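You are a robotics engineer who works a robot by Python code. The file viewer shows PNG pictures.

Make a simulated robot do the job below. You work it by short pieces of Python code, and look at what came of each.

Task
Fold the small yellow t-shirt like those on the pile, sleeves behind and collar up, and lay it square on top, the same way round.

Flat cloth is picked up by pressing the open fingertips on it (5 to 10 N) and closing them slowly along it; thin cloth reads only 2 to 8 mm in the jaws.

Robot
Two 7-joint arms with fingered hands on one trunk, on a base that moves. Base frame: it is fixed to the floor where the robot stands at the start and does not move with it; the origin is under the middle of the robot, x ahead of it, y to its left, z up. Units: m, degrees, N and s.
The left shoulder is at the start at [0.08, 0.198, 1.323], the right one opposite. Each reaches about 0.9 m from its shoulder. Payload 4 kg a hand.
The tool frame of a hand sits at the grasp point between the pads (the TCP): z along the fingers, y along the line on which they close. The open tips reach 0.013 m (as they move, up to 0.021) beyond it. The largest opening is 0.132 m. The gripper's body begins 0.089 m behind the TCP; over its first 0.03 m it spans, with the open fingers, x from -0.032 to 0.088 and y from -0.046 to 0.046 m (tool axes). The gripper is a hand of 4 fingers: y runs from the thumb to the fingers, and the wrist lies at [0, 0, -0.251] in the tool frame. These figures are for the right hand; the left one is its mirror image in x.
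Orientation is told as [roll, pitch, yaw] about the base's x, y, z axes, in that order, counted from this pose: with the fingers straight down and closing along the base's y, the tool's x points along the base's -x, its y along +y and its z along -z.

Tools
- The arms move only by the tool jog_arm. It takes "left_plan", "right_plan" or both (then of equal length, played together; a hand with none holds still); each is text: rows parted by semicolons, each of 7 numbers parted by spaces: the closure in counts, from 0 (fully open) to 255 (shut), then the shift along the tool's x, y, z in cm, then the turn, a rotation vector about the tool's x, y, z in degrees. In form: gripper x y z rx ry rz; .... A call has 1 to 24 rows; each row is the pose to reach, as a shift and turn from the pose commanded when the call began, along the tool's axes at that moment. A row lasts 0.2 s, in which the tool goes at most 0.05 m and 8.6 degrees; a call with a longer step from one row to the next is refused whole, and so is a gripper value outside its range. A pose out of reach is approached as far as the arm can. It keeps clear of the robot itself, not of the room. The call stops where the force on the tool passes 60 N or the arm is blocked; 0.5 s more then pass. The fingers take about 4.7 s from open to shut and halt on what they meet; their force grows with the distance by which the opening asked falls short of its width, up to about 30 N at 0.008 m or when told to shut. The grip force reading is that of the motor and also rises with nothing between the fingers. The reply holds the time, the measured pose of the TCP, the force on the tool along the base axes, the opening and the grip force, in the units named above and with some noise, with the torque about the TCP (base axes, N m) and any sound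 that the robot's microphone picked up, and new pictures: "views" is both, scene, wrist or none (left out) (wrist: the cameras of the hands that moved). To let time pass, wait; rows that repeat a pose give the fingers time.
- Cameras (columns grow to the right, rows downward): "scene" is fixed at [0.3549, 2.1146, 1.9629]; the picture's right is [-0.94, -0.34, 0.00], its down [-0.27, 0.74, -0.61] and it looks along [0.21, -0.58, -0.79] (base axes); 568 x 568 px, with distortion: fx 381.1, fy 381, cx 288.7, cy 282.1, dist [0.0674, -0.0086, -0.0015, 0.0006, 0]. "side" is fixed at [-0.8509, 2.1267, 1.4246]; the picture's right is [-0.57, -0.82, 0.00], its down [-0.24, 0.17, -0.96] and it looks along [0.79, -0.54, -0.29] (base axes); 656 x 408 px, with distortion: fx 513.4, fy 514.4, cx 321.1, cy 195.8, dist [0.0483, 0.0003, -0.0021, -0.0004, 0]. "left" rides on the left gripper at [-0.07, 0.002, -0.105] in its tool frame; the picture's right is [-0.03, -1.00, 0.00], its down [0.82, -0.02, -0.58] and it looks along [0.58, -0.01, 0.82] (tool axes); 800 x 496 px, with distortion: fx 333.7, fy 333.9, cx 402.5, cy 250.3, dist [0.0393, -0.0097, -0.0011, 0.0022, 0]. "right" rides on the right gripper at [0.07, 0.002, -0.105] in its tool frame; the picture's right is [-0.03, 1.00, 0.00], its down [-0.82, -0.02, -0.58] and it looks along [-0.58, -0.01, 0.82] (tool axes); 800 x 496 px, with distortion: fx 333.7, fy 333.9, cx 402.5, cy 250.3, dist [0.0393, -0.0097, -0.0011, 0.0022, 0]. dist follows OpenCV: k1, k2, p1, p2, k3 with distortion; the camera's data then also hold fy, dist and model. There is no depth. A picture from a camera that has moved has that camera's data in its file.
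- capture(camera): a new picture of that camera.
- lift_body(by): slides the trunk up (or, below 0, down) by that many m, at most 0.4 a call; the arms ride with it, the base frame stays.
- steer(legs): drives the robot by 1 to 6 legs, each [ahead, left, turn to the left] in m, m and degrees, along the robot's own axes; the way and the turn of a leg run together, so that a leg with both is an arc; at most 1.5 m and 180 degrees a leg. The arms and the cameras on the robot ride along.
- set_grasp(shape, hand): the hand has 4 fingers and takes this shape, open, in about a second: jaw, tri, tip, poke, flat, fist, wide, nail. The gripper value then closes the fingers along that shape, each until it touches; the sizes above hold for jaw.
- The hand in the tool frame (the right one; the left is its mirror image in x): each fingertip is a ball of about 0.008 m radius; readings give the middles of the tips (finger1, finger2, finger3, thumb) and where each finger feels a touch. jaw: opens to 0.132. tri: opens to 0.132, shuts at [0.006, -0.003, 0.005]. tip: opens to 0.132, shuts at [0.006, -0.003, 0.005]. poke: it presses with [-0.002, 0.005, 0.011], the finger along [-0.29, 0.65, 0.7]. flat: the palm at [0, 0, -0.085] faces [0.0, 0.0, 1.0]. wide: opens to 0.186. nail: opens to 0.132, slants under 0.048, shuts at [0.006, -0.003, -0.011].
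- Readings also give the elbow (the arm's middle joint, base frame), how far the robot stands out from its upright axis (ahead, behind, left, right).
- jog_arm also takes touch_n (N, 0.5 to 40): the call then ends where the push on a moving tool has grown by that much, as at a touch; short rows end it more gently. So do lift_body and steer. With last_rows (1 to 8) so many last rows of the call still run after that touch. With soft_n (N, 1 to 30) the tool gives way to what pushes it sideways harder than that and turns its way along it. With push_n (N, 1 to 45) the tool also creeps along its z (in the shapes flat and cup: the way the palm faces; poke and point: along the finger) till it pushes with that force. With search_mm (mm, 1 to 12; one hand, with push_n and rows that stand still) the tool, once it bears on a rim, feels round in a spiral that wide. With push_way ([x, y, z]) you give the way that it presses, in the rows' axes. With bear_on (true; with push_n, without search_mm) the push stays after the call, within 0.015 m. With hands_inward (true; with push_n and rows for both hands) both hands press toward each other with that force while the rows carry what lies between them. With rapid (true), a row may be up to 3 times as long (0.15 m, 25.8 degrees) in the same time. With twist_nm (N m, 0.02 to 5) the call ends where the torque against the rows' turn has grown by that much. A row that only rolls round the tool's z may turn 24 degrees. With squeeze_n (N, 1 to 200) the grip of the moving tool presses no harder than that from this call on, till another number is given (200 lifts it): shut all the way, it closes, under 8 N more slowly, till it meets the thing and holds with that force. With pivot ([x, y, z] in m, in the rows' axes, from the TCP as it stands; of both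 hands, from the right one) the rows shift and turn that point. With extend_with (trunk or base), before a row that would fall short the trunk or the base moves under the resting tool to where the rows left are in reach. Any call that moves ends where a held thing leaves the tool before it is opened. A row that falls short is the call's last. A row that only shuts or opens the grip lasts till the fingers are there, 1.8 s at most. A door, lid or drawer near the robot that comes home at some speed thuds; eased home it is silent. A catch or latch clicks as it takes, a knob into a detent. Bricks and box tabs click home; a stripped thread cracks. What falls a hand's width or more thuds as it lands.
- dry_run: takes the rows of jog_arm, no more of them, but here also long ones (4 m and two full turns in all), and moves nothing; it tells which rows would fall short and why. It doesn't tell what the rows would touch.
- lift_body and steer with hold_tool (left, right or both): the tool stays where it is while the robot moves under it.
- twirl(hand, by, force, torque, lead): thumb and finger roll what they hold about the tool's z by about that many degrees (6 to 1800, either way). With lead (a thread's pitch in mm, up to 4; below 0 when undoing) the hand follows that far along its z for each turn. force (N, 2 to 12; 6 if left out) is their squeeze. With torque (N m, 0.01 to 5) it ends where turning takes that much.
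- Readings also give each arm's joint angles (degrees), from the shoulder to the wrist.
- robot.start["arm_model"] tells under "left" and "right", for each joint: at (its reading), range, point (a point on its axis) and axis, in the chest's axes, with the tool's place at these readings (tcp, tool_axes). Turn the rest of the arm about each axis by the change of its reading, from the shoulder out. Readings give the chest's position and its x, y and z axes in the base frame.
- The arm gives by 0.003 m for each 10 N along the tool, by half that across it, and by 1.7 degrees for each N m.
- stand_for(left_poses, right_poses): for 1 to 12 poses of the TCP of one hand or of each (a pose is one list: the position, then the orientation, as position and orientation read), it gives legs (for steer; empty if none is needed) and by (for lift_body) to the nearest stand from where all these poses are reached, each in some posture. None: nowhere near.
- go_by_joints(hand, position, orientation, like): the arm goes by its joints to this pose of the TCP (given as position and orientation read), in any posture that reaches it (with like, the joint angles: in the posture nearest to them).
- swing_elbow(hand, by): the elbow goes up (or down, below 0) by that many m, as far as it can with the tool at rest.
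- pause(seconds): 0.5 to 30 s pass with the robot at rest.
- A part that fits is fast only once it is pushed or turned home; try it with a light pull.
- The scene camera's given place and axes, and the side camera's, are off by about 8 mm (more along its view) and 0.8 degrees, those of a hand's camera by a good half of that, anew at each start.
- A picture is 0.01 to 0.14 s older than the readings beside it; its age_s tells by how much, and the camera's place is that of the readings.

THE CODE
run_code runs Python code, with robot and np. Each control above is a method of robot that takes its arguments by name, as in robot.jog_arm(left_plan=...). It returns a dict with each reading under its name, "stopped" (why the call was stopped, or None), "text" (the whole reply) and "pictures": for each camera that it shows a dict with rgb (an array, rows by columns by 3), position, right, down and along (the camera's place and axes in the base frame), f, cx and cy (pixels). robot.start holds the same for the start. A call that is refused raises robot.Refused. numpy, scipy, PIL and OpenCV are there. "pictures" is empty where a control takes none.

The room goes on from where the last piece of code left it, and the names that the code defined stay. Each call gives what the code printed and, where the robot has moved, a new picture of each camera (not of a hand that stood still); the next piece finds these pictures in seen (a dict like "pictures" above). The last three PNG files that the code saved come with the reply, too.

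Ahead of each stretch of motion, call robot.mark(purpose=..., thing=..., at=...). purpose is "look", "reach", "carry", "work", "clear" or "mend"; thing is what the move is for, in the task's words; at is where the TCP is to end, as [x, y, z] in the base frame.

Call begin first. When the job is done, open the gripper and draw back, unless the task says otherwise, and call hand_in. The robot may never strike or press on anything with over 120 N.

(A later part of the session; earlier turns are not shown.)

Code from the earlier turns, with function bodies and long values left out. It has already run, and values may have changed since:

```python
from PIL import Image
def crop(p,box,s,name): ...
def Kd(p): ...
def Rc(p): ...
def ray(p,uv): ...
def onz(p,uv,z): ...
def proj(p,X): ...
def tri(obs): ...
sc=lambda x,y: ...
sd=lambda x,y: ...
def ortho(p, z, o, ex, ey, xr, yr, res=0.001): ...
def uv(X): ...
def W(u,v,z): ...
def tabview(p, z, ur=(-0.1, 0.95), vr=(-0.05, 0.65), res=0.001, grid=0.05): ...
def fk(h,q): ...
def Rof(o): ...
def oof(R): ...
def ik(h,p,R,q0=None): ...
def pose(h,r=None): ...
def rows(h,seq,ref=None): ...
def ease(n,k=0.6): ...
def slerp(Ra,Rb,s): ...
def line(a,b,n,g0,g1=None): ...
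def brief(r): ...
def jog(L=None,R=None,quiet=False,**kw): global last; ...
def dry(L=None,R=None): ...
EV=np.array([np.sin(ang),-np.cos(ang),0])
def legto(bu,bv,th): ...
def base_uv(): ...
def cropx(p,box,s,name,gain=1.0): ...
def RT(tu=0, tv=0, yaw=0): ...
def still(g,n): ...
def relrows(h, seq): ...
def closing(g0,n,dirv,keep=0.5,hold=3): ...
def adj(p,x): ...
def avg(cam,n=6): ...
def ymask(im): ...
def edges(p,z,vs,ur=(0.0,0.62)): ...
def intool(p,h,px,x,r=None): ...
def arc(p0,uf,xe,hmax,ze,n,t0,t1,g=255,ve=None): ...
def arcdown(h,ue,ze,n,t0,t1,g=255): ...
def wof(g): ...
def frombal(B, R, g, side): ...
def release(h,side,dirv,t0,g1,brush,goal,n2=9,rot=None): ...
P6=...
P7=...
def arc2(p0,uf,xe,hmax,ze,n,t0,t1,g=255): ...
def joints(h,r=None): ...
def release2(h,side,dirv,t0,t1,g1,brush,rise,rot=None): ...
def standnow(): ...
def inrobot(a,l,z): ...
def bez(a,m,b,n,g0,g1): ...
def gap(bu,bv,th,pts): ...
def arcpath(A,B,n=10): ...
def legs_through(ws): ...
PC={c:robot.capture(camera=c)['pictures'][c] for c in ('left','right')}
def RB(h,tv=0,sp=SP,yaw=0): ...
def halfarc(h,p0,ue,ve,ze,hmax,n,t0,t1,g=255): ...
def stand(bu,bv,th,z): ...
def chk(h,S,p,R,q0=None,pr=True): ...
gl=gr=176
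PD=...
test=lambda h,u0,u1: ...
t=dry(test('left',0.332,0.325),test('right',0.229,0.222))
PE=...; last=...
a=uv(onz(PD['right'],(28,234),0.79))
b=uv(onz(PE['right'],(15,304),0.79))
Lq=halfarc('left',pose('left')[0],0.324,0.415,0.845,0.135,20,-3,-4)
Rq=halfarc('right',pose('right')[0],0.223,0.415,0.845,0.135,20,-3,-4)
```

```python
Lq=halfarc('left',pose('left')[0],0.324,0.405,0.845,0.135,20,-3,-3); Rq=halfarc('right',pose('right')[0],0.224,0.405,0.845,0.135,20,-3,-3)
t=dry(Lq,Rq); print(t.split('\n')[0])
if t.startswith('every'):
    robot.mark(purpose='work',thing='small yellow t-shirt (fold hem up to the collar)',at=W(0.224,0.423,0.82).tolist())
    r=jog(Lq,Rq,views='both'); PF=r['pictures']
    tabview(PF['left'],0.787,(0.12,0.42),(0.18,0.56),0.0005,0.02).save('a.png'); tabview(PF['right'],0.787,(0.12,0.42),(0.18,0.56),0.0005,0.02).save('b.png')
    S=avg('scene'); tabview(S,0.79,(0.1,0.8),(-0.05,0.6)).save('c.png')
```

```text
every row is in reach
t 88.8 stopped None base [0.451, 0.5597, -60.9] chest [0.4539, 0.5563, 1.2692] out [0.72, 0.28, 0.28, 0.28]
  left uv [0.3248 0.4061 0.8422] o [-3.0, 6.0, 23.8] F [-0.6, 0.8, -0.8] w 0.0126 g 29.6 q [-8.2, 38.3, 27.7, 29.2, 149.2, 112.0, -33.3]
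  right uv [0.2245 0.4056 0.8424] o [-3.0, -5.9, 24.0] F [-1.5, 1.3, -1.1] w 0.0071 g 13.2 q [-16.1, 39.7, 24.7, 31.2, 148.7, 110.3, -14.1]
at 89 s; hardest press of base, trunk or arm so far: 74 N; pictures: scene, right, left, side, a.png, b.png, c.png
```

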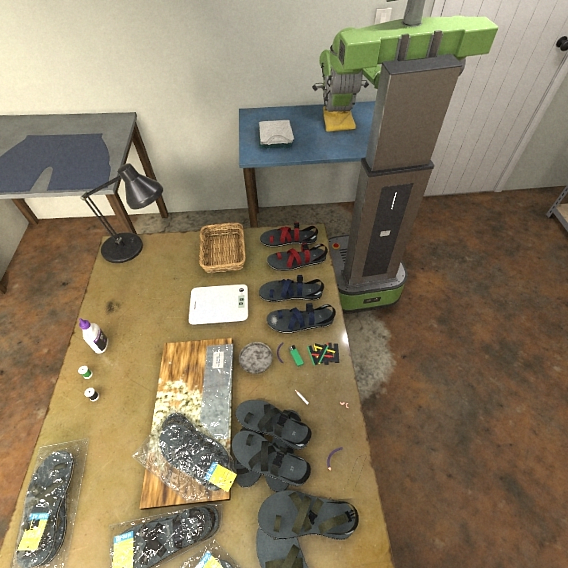

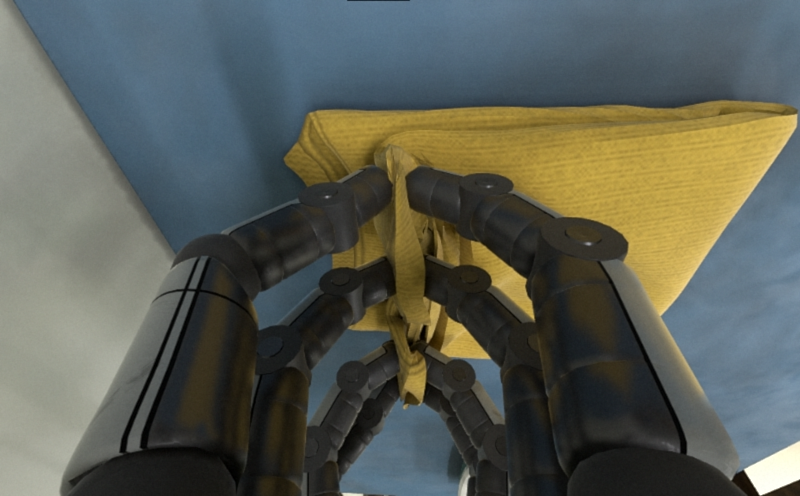

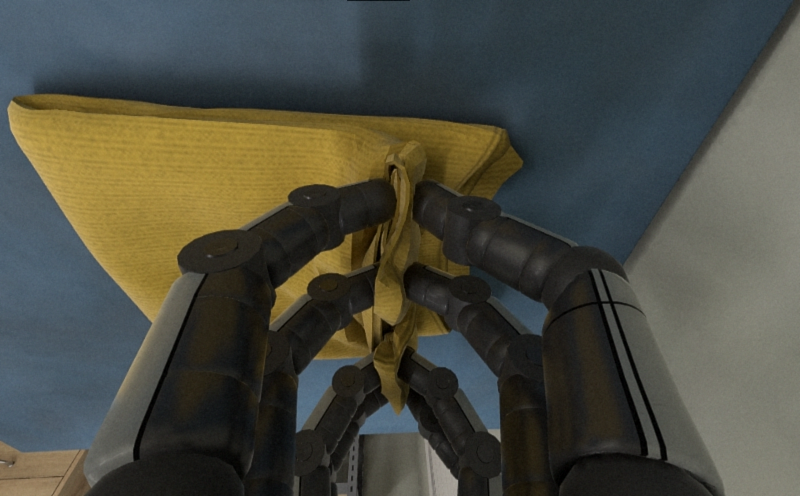

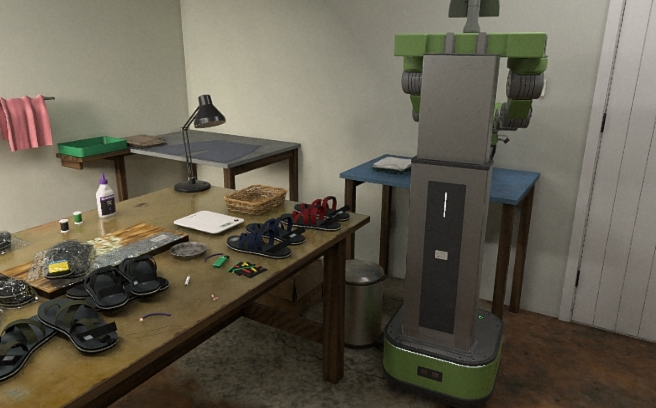

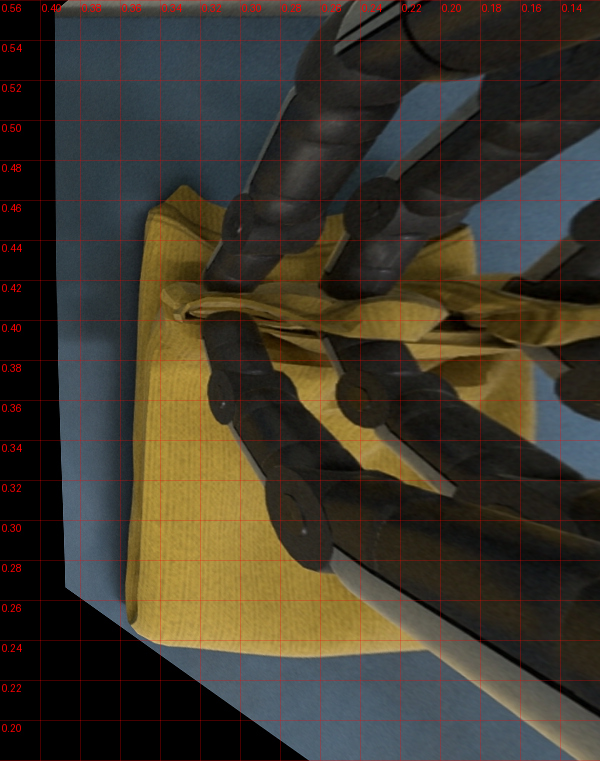

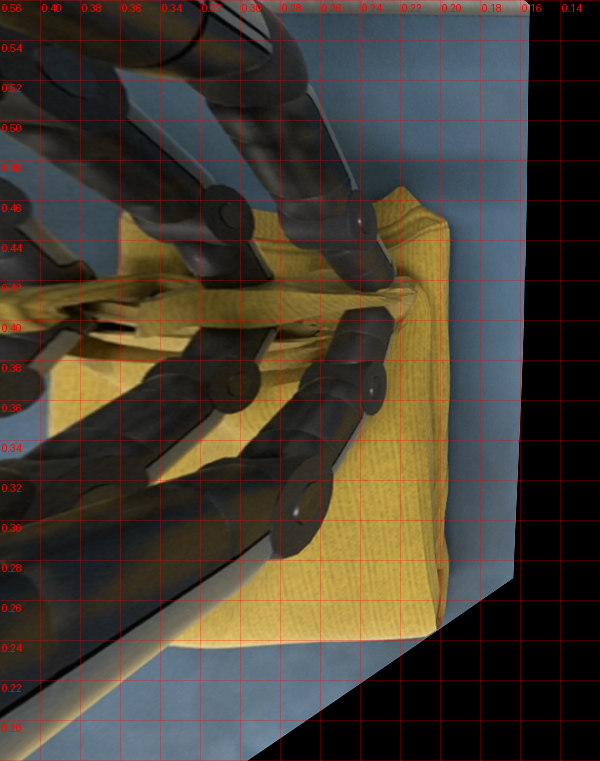

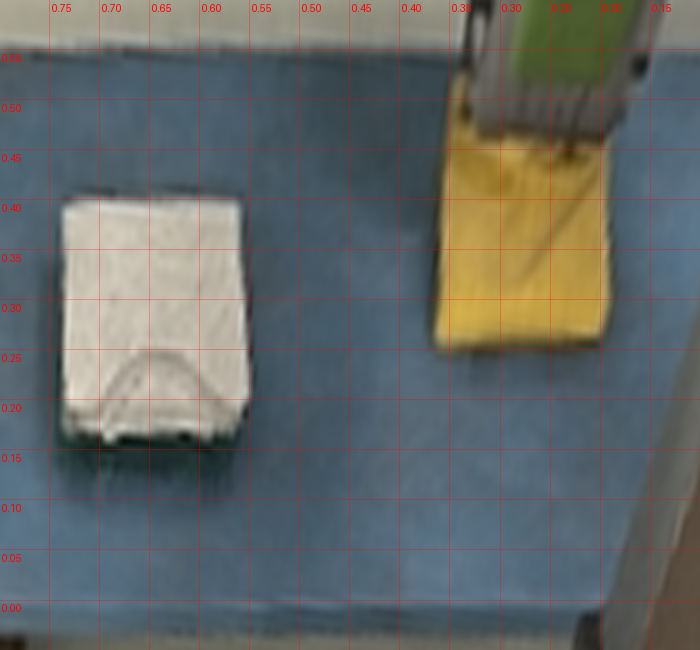

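```python
Lq=line(pose('left'),(W(0.323,0.421,0.819),RB('left',-4)),4,255)
Rq=line(pose('right'),(W(0.224,0.421,0.819),RB('right',-4)),4,255)
def release3(h,p,Rr,t0,t1,g1,brush,rise,rot):
    side=1; B0=p+Rr@np.array([0,side*0.009,0.003]); out=[]
    gs=[max(g,g1) for g in [238,227,216,205,194,185,176,176,176,176,176]]
    ge=[max(g,g1) for g in [255,246,234,222,210,198,187,178,176,176,176]]
    fw=np.array([0,0,0.02,0.08,0.18,0.32,0.48,0.66,0.82,0.94,1.0])*brush
    up=np.array([0,0,0.0,0.0,0.0,0.02,0.06,0.15,0.34,0.64,1.0])*rise
    ts=t0+np.array([0,0.05,0.12,0.22,0.35,0.5,0.65,0.8,0.9,0.97,1])*(t1-t0)
    for g,e,f,z,t in zip(gs,ge,fw,up,ts):
        R=rot(t); out.append((g,frombal(B0+EV*f+[0,0,z],R,e,side),R))
    return out
Lq+=release3('left',Lq[-1][1],Lq[-1][2],-4,-16,185,0.04,0.02,lambda t:RB('left',t))
Rq+=release3('right',Rq[-1][1],Rq[-1][2],-4,-16,185,0.04,0.02,lambda t:RB('right',t))
def cubic(a,m1,m2,b,n,g0,g1,k=0.5):
    return [(g0+(g1-g0)*min(1,(i+1)/3),(1-s)**3*a[0]+3*s*(1-s)**2*m1+3*s*s*(1-s)*m2+s**3*b[0],slerp(a[1],b[1],s)) for i,s in enumerate(ease(n,k))]
for sq,h,u in ((Lq,'left',0.33),(Rq,'right',0.229)):
    a=sq[-1][1:]; sq+=cubic(a,a[0]+[0,0,0.05],W(u,0.36,0.90),(W(u,0.265,0.885),RB(h,-4)),9,185,170)
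print(np.array([np.r_[g,uv(p)] for g,p,R in Rq]))
t=dry(Lq,Rq); print(t.split('\n')[0])
```

```text
[[255.       0.2244   0.4085   0.838 ]
 [255.       0.2243   0.4133   0.8307]
 [255.       0.2241   0.4181   0.8234]
 [255.       0.224    0.421    0.819 ]
 [238.       0.2239   0.4209   0.82  ]
 [227.       0.2239   0.4222   0.8202]
 [216.       0.2239   0.426    0.8206]
 [205.       0.2238   0.4314   0.8213]
 [194.       0.2238   0.4383   0.8221]
 [185.       0.2237   0.4467   0.8237]
 [185.       0.2237   0.4557   0.8257]
 [185.       0.2236   0.4631   0.8284]
 [185.       0.2236   0.4693   0.8327]
 [185.       0.2236   0.4739   0.8391]
 [185.       0.2236   0.4762   0.8464]
 [180.       0.2236   0.4745   0.8563]
 [175.       0.224    0.4669   0.868 ]
 [170.       0.2247   0.45     0.879 ]
 [170.       0.2257   0.423    0.8873]
 [170.       0.2269   0.3881   0.8918]
 [170.       0.2279   0.3501   0.8927]
 [170.       0.2286   0.3145   0.8909]
 [170.       0.2289   0.2854   0.8879]
 [170.       0.229    0.265    0.885 ]]
every row is in reach
at 89 s; hardest press of base, trunk or arm so far: 74 N; pictures: scene, side
```

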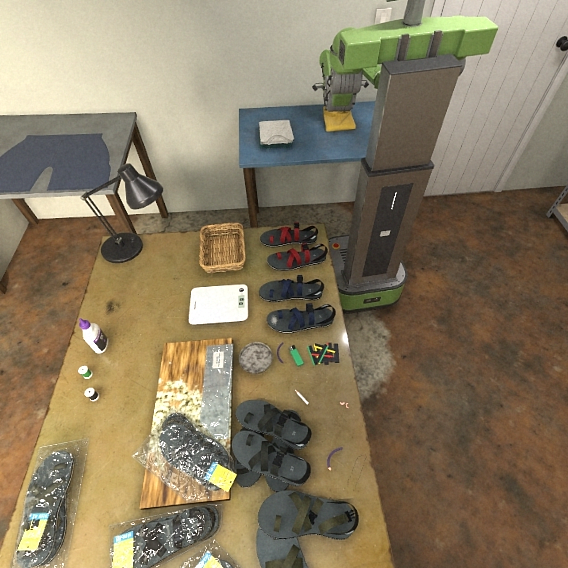

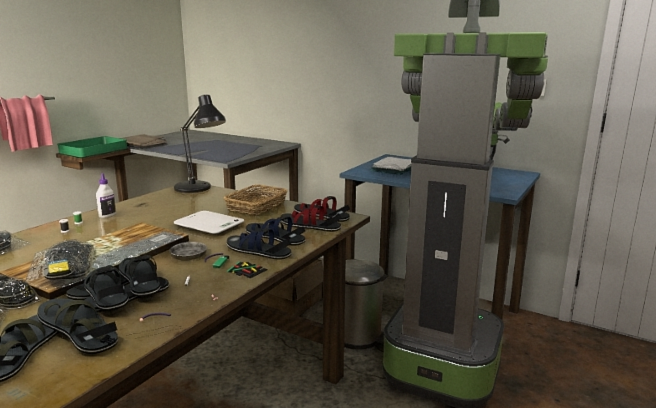

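```python
Lq=[((170 if i>=15 else g),p,R) for i,(g,p,R) in enumerate(Lq)]; Rq=[((170 if i>=15 else g),p,R) for i,(g,p,R) in enumerate(Rq)]
r=jog(Lq[:4],Rq[:4],quiet=True)
robot.mark(purpose='clear',thing='small yellow t-shirt (let go of the hem)',at=W(0.229,0.265,0.885).tolist())
r=jog(Lq[4:],Rq[4:],views='both'); PG=r['pictures']
tabview(PG['left'],0.795,(0.12,0.42),(0.18,0.56),0.0005,0.02).save('a.png'); tabview(PG['right'],0.795,(0.12,0.8),(0.05,0.56),0.0007,0.02).save('b.png')
S=avg('scene'); tabview(S,0.80,(0.1,0.8),(-0.05,0.6)).save('c.png')
```

```text
t 94.6 stopped None base [0.451, 0.5597, -60.9] chest [0.4533, 0.5573, 1.2692] out [0.59, 0.28, 0.28, 0.29]
  left uv [0.3303 0.2649 0.8847] o [-4.1, 6.0, 23.6] F [-0.7, -0.5, -1.3] w 0.0433 g 0.0 q [-8.4, -6.7, 64.1, 57.1, 130.9, 141.6, -49.8]
  right uv [0.2285 0.2645 0.8846] o [-4.1, -6.4, 24.2] F [0.9, -0.2, 0.6] w 0.0435 g 0.0 q [-23.0, -0.3, 56.6, 58.9, 130.8, 138.8, -23.5]
at 95 s; hardest press of base, trunk or arm so far: 74 N; pictures: scene, right, left, side, a.png, b.png, c.png
```

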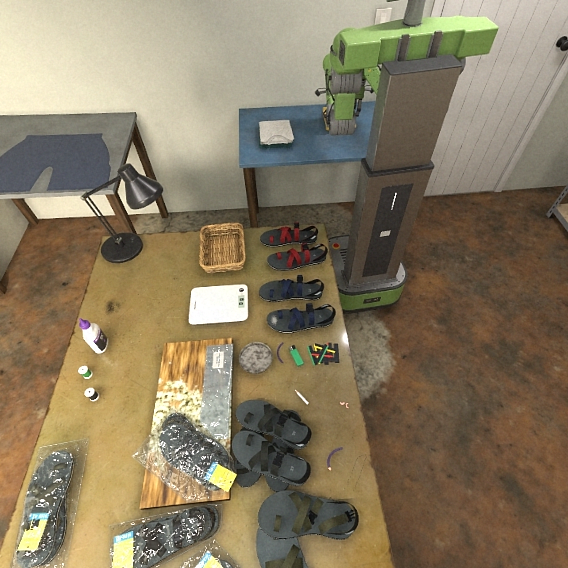

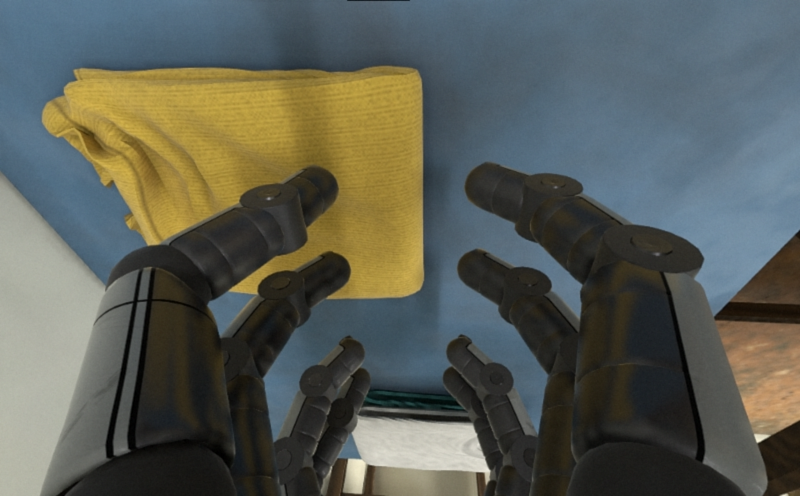

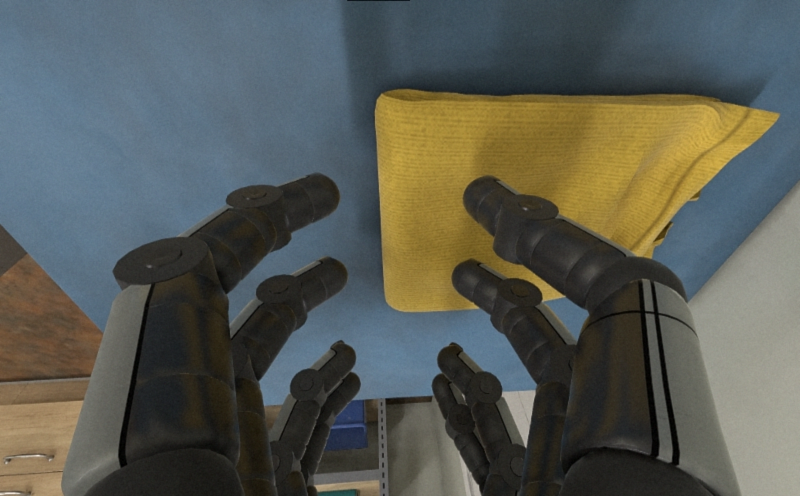

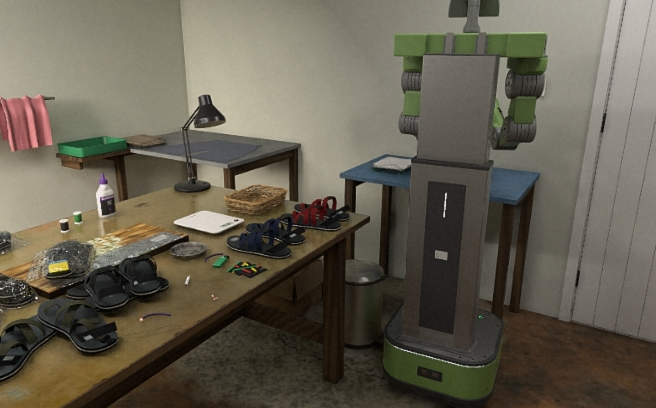

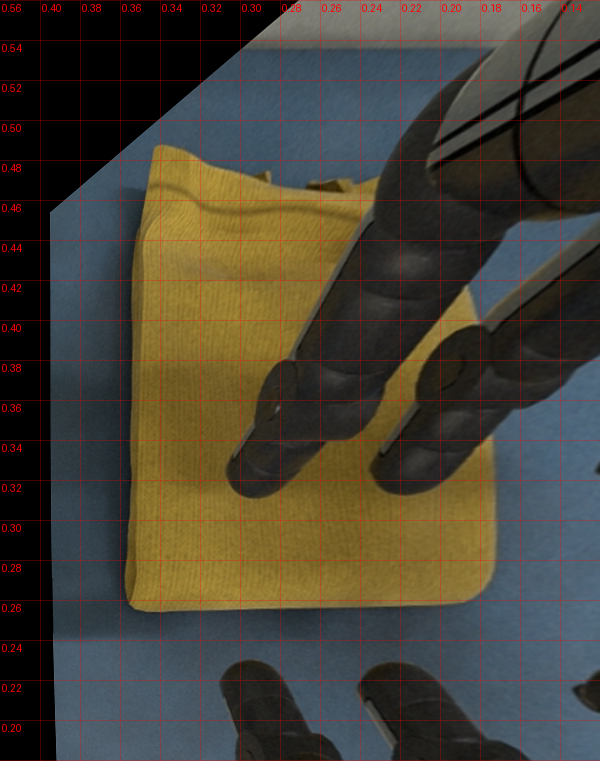

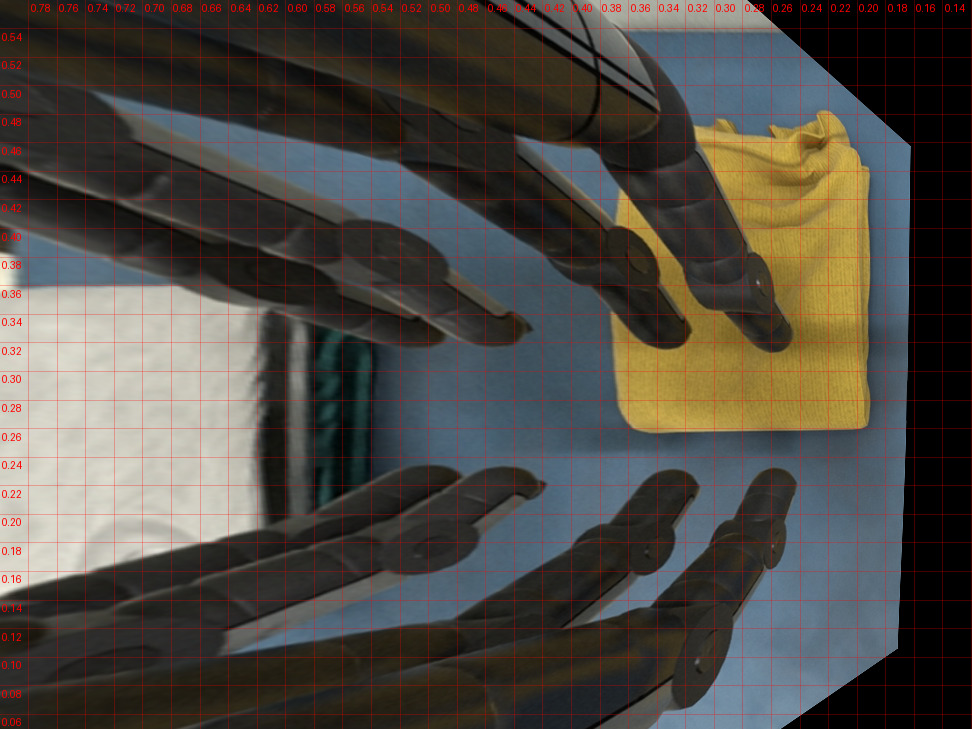

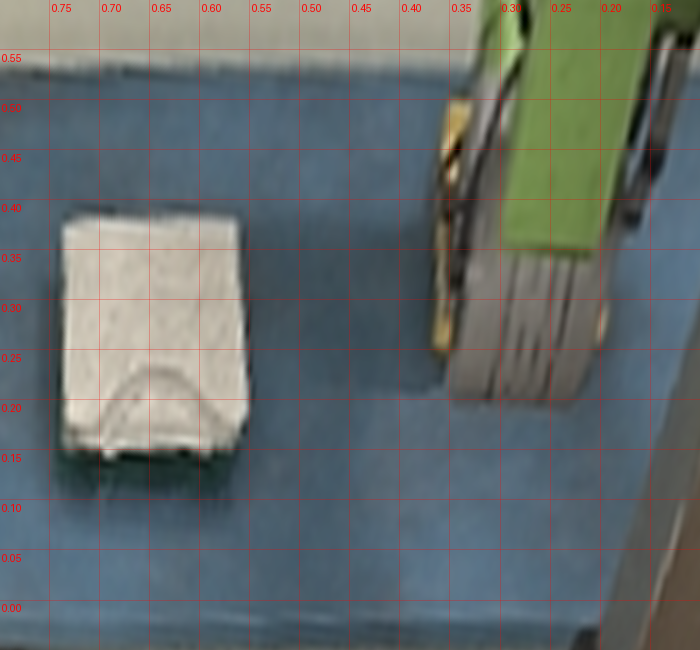

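```python
cropx(PG['right'],(30,50,230,270),4,'a.png',1.2); cropx(PG['left'],(600,80,800,280),4,'b.png',1.2)
for n,obs in {'hem bit':[(PG['right'],(127,219)),(PG['left'],(699,198))],'hem bit2':[(PG['right'],(102,183)),(PG['left'],(655,243))]}.items():
    X,e=tri(obs); print(n,uv(X),e)
# pile: neck tips and corners from two views
for n,obs in {'neck near':[(P6['left'],(771,267.5)),(P7['left'],(620,205)),(P7['right'],(309,334))],'neck far':[(P7['left'],(749,205)),(PC['right'],(405,480))],
 'green neck':[(P6['left'],(767.5,238.5)),(P7['left'],(622,184))]}.items():
    X,e=tri(obs); print(n,uv(X),e)
for z in (0.812,0.818):
    print(z,[uv(onz(P7['right'],px,z)).round(3).tolist() for px in [(56,150),(75,137),(180,128),(290,135),(304,150),(342,322),(120,255)]],[uv(onz(P7['left'],px,z)).round(3).tolist() for px in [(783,235),(712,335),(549,295),(545,330)]])
```

```text
hem bit [0.2883 0.472  0.7972] [0.0006, 0.0006]
hem bit2 [0.2535 0.4587 0.8044] [0.0019, 0.0019]
neck near [0.5923 0.1293 0.8098] [0.0004, 0.0014, 0.0017]
neck far [0.6968 0.132  0.8076] [0.0028, 0.0028]
green neck [0.5959 0.1177 0.794 ] [0.0001, 0.0001]
0.812 [[0.738, 0.336, 0.812], [0.719, 0.345, 0.812], [0.643, 0.35, 0.812], [0.567, 0.344, 0.812], [0.559, 0.333, 0.812], [0.555, 0.148, 0.812], [0.741, 0.242, 0.812]] [[0.734, 0.155, 0.812], [0.744, 0.281, 0.812], [0.559, 0.228, 0.812], [0.569, 0.279, 0.812]]
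0.818 [[0.732, 0.338, 0.818], [0.713, 0.346, 0.818], [0.639, 0.351, 0.818], [0.565, 0.345, 0.818], [0.557, 0.335, 0.818], [0.553, 0.155, 0.818], [0.734, 0.246, 0.818]] [[0.726, 0.151, 0.818], [0.736, 0.274, 0.818], [0.556, 0.223, 0.818], [0.565, 0.273, 0.818]]
at 95 s; hardest press of base, trunk or arm so far: 74 N; pictures: a.png, b.png
```

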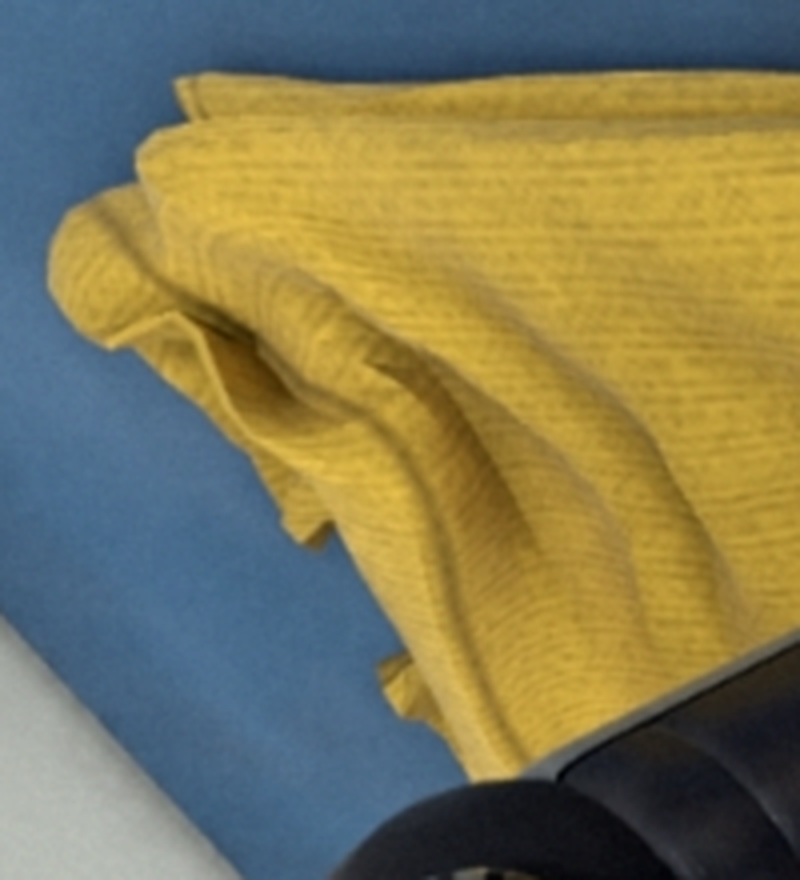

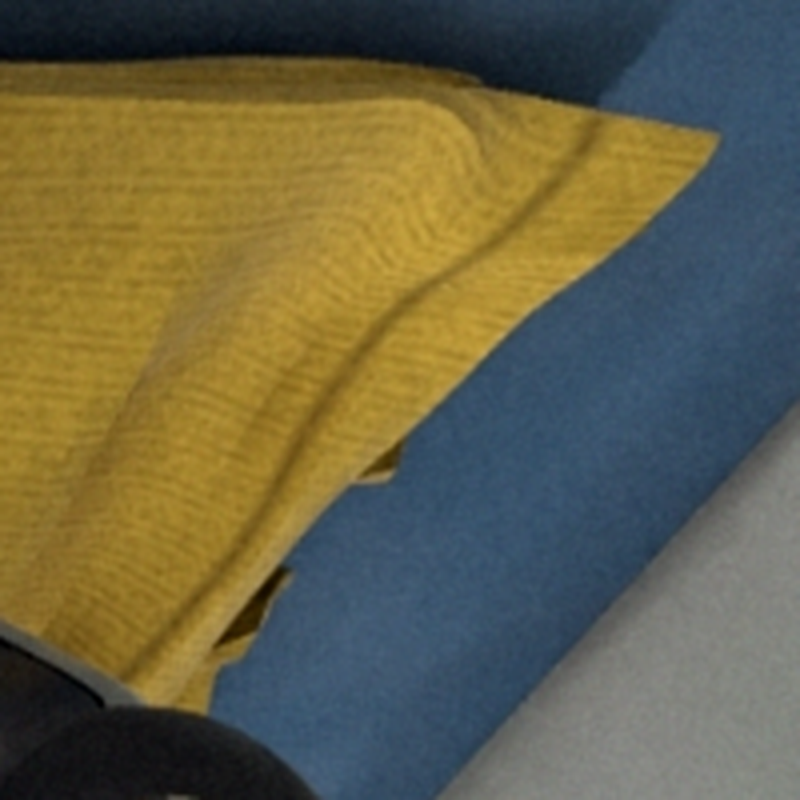

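```python
robot.mark(purpose='reach',thing='small yellow t-shirt (folded edge)',at=W(0.226,0.2655,0.80).tolist())
Lq=line(pose('left'),(W(0.329,0.2655,0.876),RB('left',-1.5)),6,170,110); Rq=line(pose('right'),(W(0.226,0.2655,0.876),RB('right',-1.5)),6,170,110)
r=jog(Lq,Rq,quiet=True)
last=robot.lift_body(by=-0.07); brief(last)
gl=gr=110
last=robot.jog_arm(left_plan=still(gl,7),right_plan=still(gr,7),push_n=4,views='both'); brief(last); print(last.get('left_touch'),last.get('right_touch'),last['left_mean force'],last['right_mean force'])
PH=last['pictures']
```

```text
t 97.7 stopped None base [0.451, 0.5597, -60.9] chest [0.4528, 0.5581, 1.2001] out [0.6, 0.28, 0.28, 0.29]
  left uv [0.3291 0.2639 0.8069] o [-1.8, 5.9, 23.8] F [1.1, -0.1, 0.3] w 0.075 g 0.1 q [-8.6, -4.5, 62.4, 54.7, 130.3, 142.6, -50.4]
  right uv [0.2258 0.2642 0.8066] o [-1.8, -6.0, 24.0] F [-0.1, 0.5, 2.5] w 0.0745 g 0.1 q [-22.3, 1.4, 55.5, 56.3, 131.2, 139.3, -24.2]
t 99.6 stopped None base [0.451, 0.5597, -60.9] chest [0.4526, 0.5584, 1.2002] out [0.6, 0.28, 0.28, 0.29]
  left uv [0.3287 0.2648 0.8021] o [-1.9, 5.9, 23.8] F [-0.6, 0.1, 2.4] w 0.0741 g 0.0 q [-8.6, -4.1, 61.1, 55.1, 131.1, 141.4, -49.5]
  right uv [0.2258 0.2644 0.8046] o [-1.9, -6.0, 24.0] F [0.5, 1.6, 4.4] w 0.0754 g 0.1 q [-22.3, 1.5, 55.0, 56.4, 131.6, 138.8, -23.9]
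None None [-0.07, 0.13, 1.68] [-0.43, 1.43, 3.29]
at 100 s; hardest press of base, trunk or arm so far: 74 N; pictures: scene, right, left, side
```

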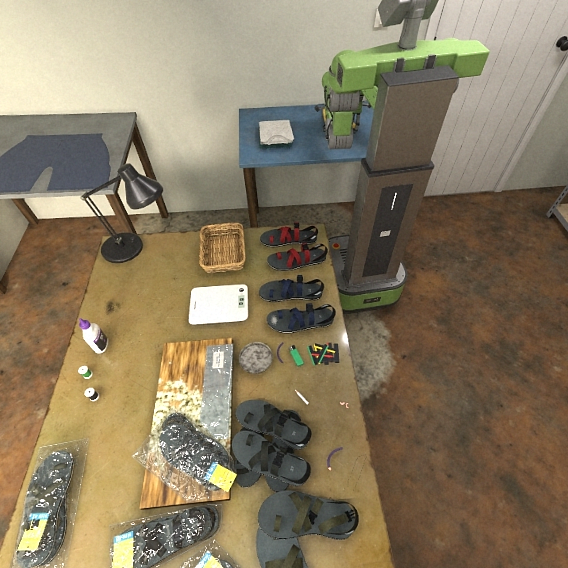

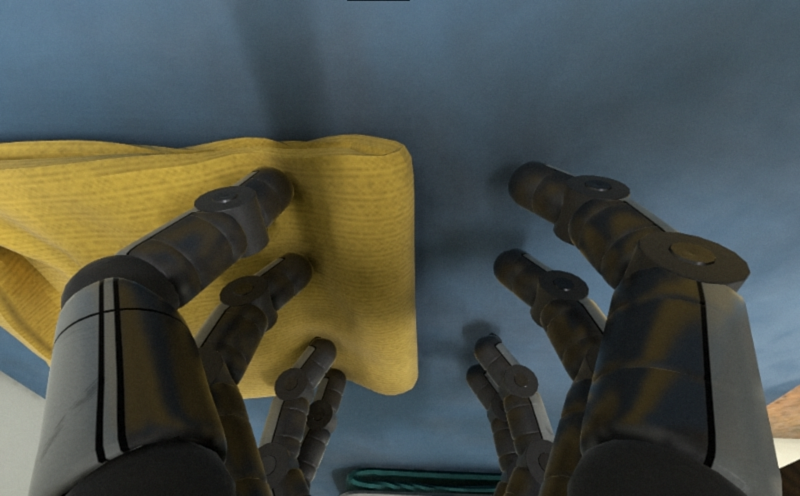

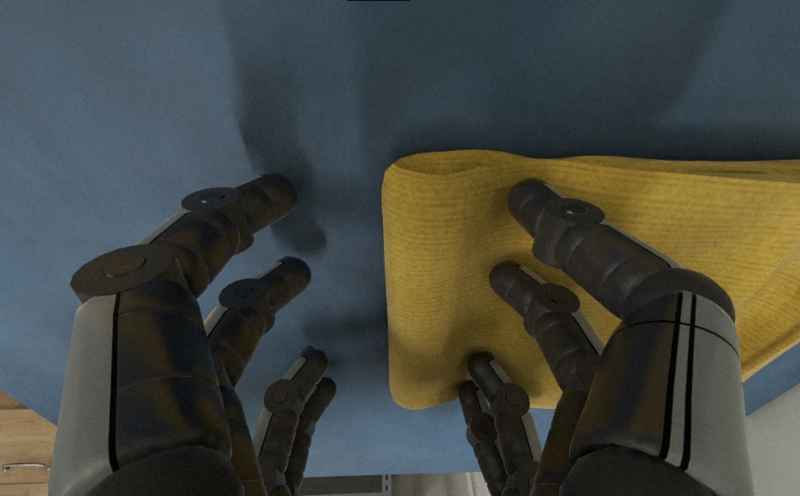

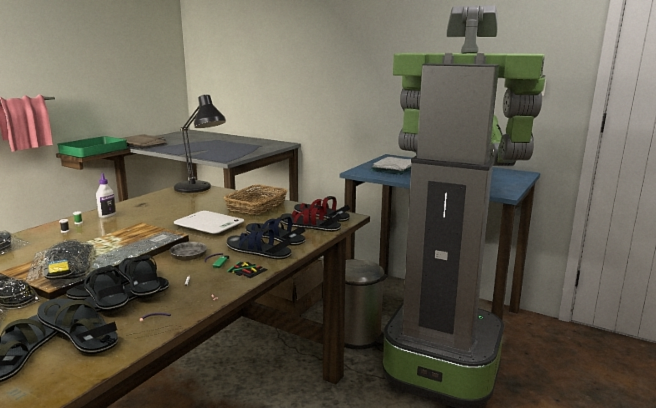

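```python
def dragrows(h,z):
    p,Rr=pose(h); u,v,z0=uv(p); out=[(110,W(u,v,z),Rr)]
    for i in range(1,8): out.append((110+60*i/7,W(u,v-0.0155*i/7,z),Rr))
    out.append(out[-1]); return out
robot.mark(purpose='work',thing='small yellow t-shirt (even up the two halves)',at=W(0.226,0.249,0.801).tolist())
r=jog(dragrows('left',0.8005),dragrows('right',0.8005),views='both'); PI=r['pictures']
for Pq,n in ((PH,'before'),(PI,'after')):
    im=Image.new('RGB',(1000,760)); im.paste(tabview(Pq['left'],0.79,(0.15,0.40),(0.18,0.56),0.0005,0.02),(0,0)); im.paste(tabview(Pq['right'],0.79,(0.15,0.40),(0.18,0.56),0.0005,0.02),(500,0)); im.save(n+'.png')
S2=avg('scene'); im=Image.new('RGB',(1200,800)); im.paste(tabview(S,0.79,(0.2,0.5),(0.18,0.58),0.0005),(0,0)); im.paste(tabview(S2,0.79,(0.2,0.5),(0.18,0.58),0.0005),(600,0)); im.save('c.png')
```

```text
t 101.9 stopped None base [0.451, 0.5596, -60.9] chest [0.4529, 0.5577, 1.2001] out [0.58, 0.28, 0.28, 0.29]
  left uv [0.329  0.2502 0.8   ] o [-1.9, 5.9, 23.8] F [-0.7, -1.0, 2.4] w 0.0304 g 4.8 q [-8.7, -8.3, 63.2, 57.7, 130.3, 142.5, -50.2]
  right uv [0.2262 0.2506 0.8008] o [-2.0, -6.0, 24.0] F [-0.6, -0.5, 1.5] w 0.0328 g 7.0 q [-23.2, -1.8, 56.2, 59.0, 131.0, 139.4, -23.4]
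at 103 s; hardest press of base, trunk or arm so far: 74 N; pictures: scene, right, left, side, before.png, after.png, c.png
```

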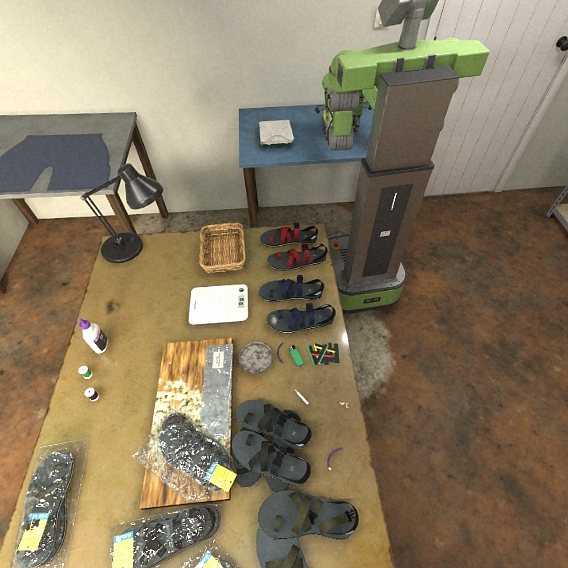

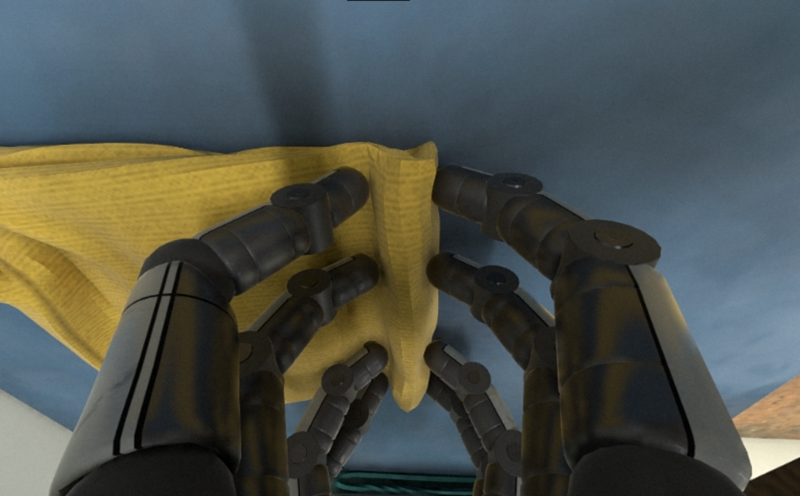

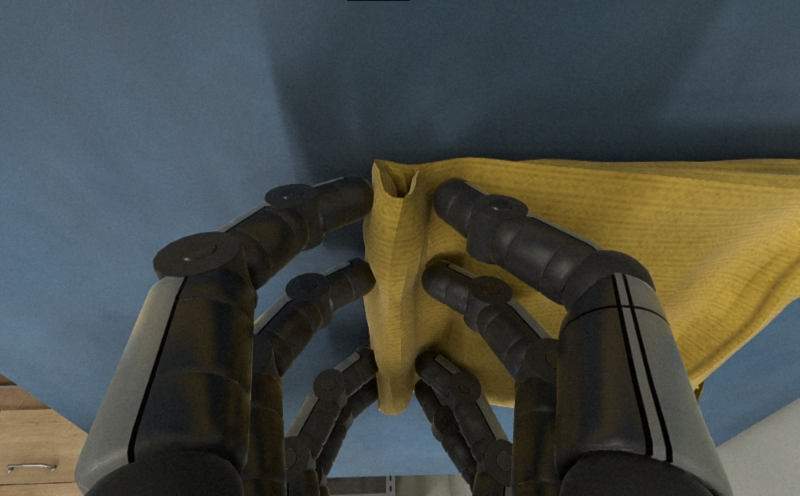

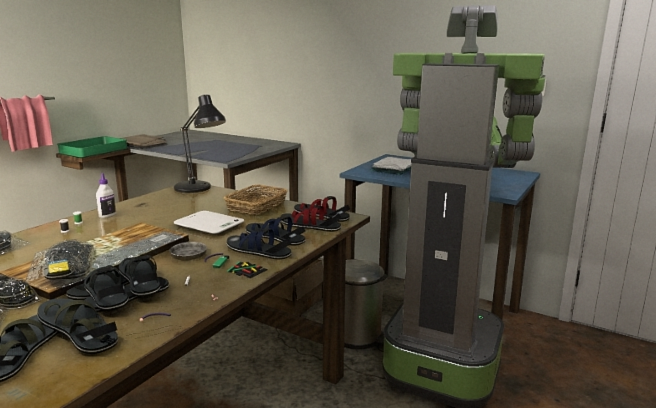

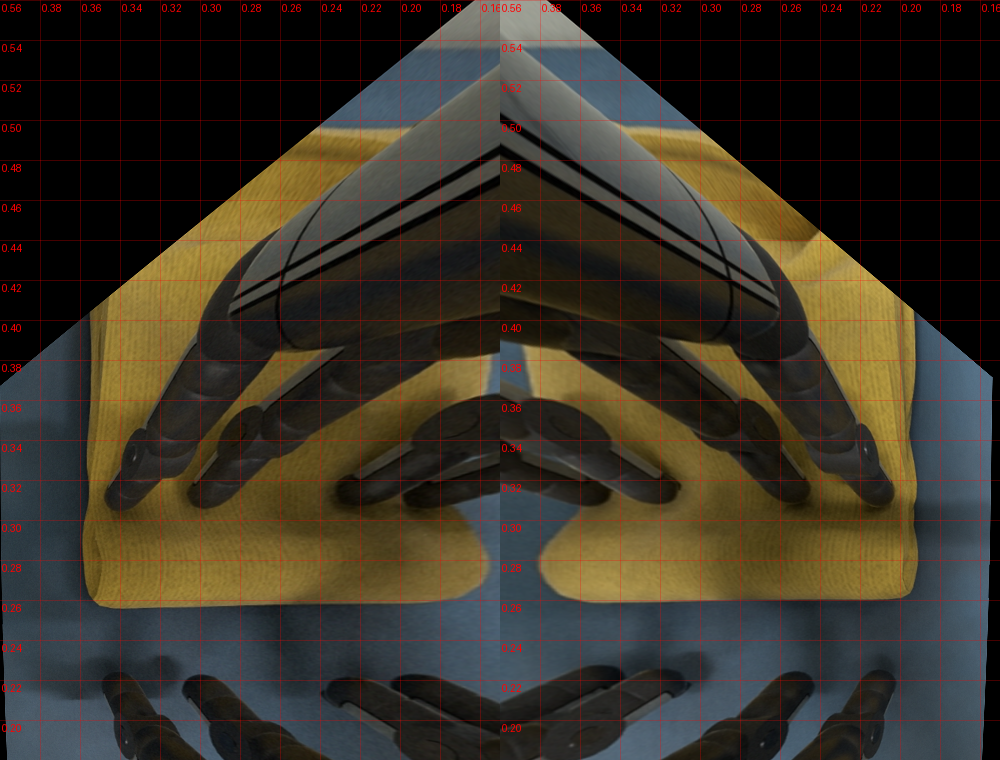

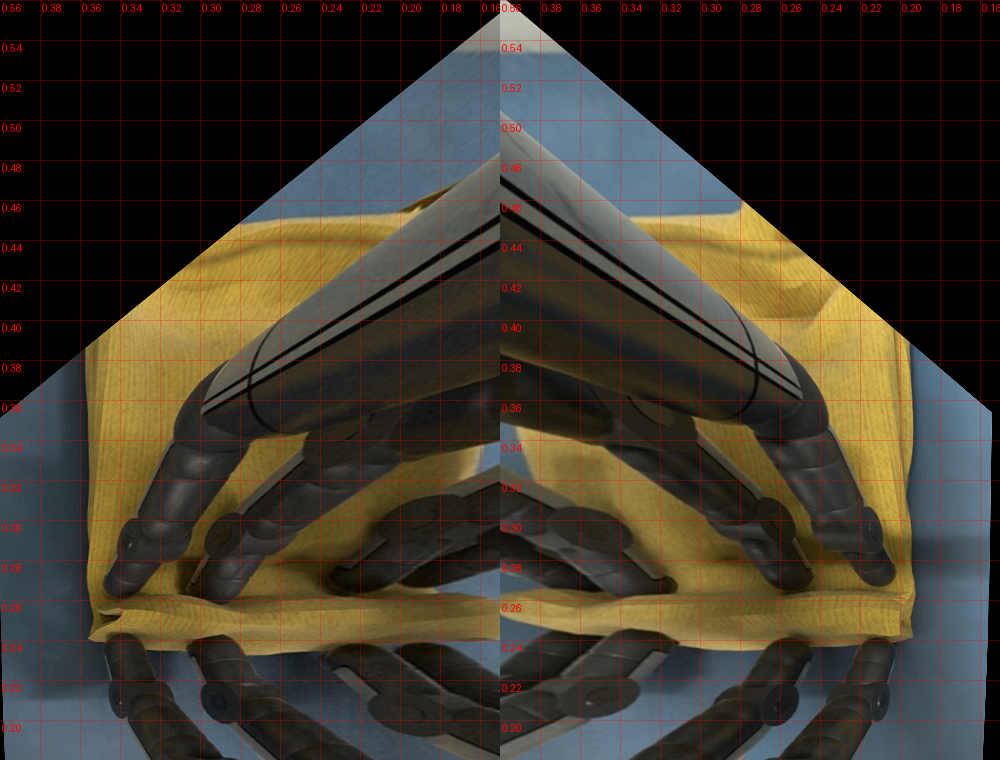

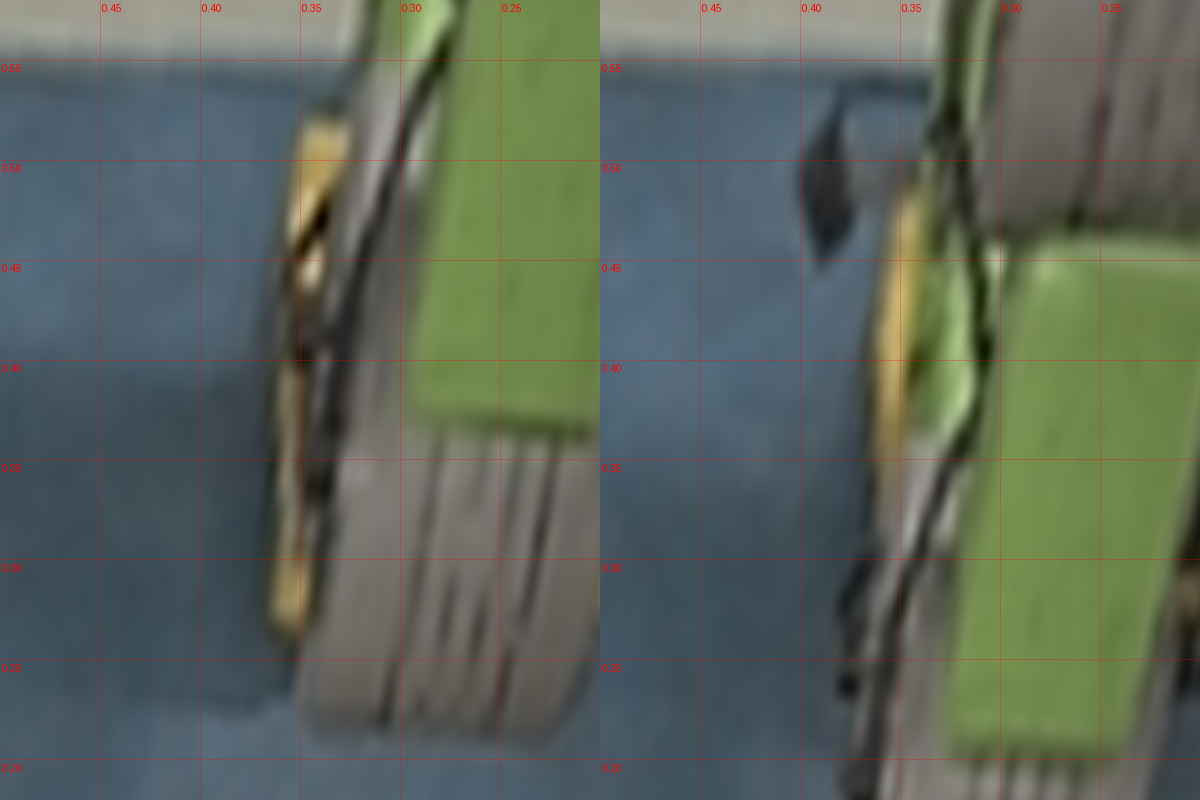

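```python
for n,obs in {'+u end':[(PI['left'],(400,197)),(PI['right'],(409,410))],'-u end':[(PI['left'],(395,414)),(PI['right'],(405,161))]}.items():
    X,e=tri(obs); print(n,uv(X),e)
cropx(PI['left'],(330,130,480,300),6,'a.png',1.4)
im=Image.new('RGB',(1320,720))
for i,Pq in enumerate((PH,PI)):
    a=Image.fromarray(Pq['right']['rgb']).crop((0,120,440,180)).resize((1320,180),Image.LANCZOS); im.paste(a,(0,180*i))
    a=Image.fromarray(Pq['left']['rgb']).crop((360,135,800,195)).resize((1320,180),Image.LANCZOS); im.paste(a,(0,360+180*i))
im.save('b.png')
im=Image.new('RGB',(1000,760))
for i,(Pq,c) in enumerate(((PH,'left'),(PI,'left'),(PH,'right'),(PI,'right'))):
    ur=(0.335,0.385) if c=='left' else (0.175,0.225)
    im.paste(tabview(Pq[c],0.786,ur,(0.23,0.42),0.00025,0.02),(250*i,0))
im.save('c.png')
print(last['text'])
```

```text
+u end [0.3529 0.2492 0.8086] [0.0012, 0.0012]
-u end [0.1919 0.2484 0.8062] [0.0004, 0.0004]
t: 101.9
left_position: [0.7943, 0.1642, 0.8]
left_orientation: [-1.9, 5.9, 23.8]
left_contact_force: [-0.7, -1.0, 2.4]
left_ft_torque: [-0.07, -0.21, 0.13]
left_width: 0.0304
left_grasp_force: 4.8
left_shape: jaw
left_fingertips: [[-0.0177, 0.0115, 0.0007], [0.0185, 0.0118, 0.0001], [0.0184, -0.0143, 0.0007], [-0.0186, -0.0189, 0.002]]
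left_joint angles: [-8.7, -8.3, 63.2, 57.7, 130.3, 142.5, -50.2]
left_elbow: [0.71, 0.461, 0.967]
right_position: [0.7006, 0.1221, 0.8008]
right_orientation: [-2.0, -6.0, 24.0]
right_contact_force: [-0.6, -0.5, 1.5]
right_ft_torque: [-0.32, -0.26, 0.21]
right_width: 0.0328
right_grasp_force: 7.0
right_shape: jaw
right_fingertips: [[0.0177, 0.015, 0.0019], [-0.0184, 0.0159, 0.0016], [-0.0175, -0.018, 0.0019], [0.0173, -0.0209, 0.0031]]
right_joint angles: [-23.2, -1.8, 56.2, 59.0, 131.0, 139.4, -23.4]
right_elbow: [0.439, 0.301, 0.964]
left joints allow a turn about the tool's z of: [130.0, -240.0]
right joints allow a turn about the tool's z of: [210.0, -160.0]
trunk travel left (down, up): [-0.609, 0.231]
robot x, y, heading: [0.451, 0.5596, -60.9]
stands out: [0.58, 0.28, 0.28, 0.29]
chest position: [0.4529, 0.5577, 1.2001]
chest axes: [[0.4878, -0.873, -0.0024], [0.873, 0.4878, -0.0002], [0.0013, -0.002, 1.0]]
hardest press of base, trunk or arm so far: 74 N
stops so far: 3
at 103 s; hardest press of base, trunk or arm so far: 74 N; pictures: a.png, b.png, c.png
```

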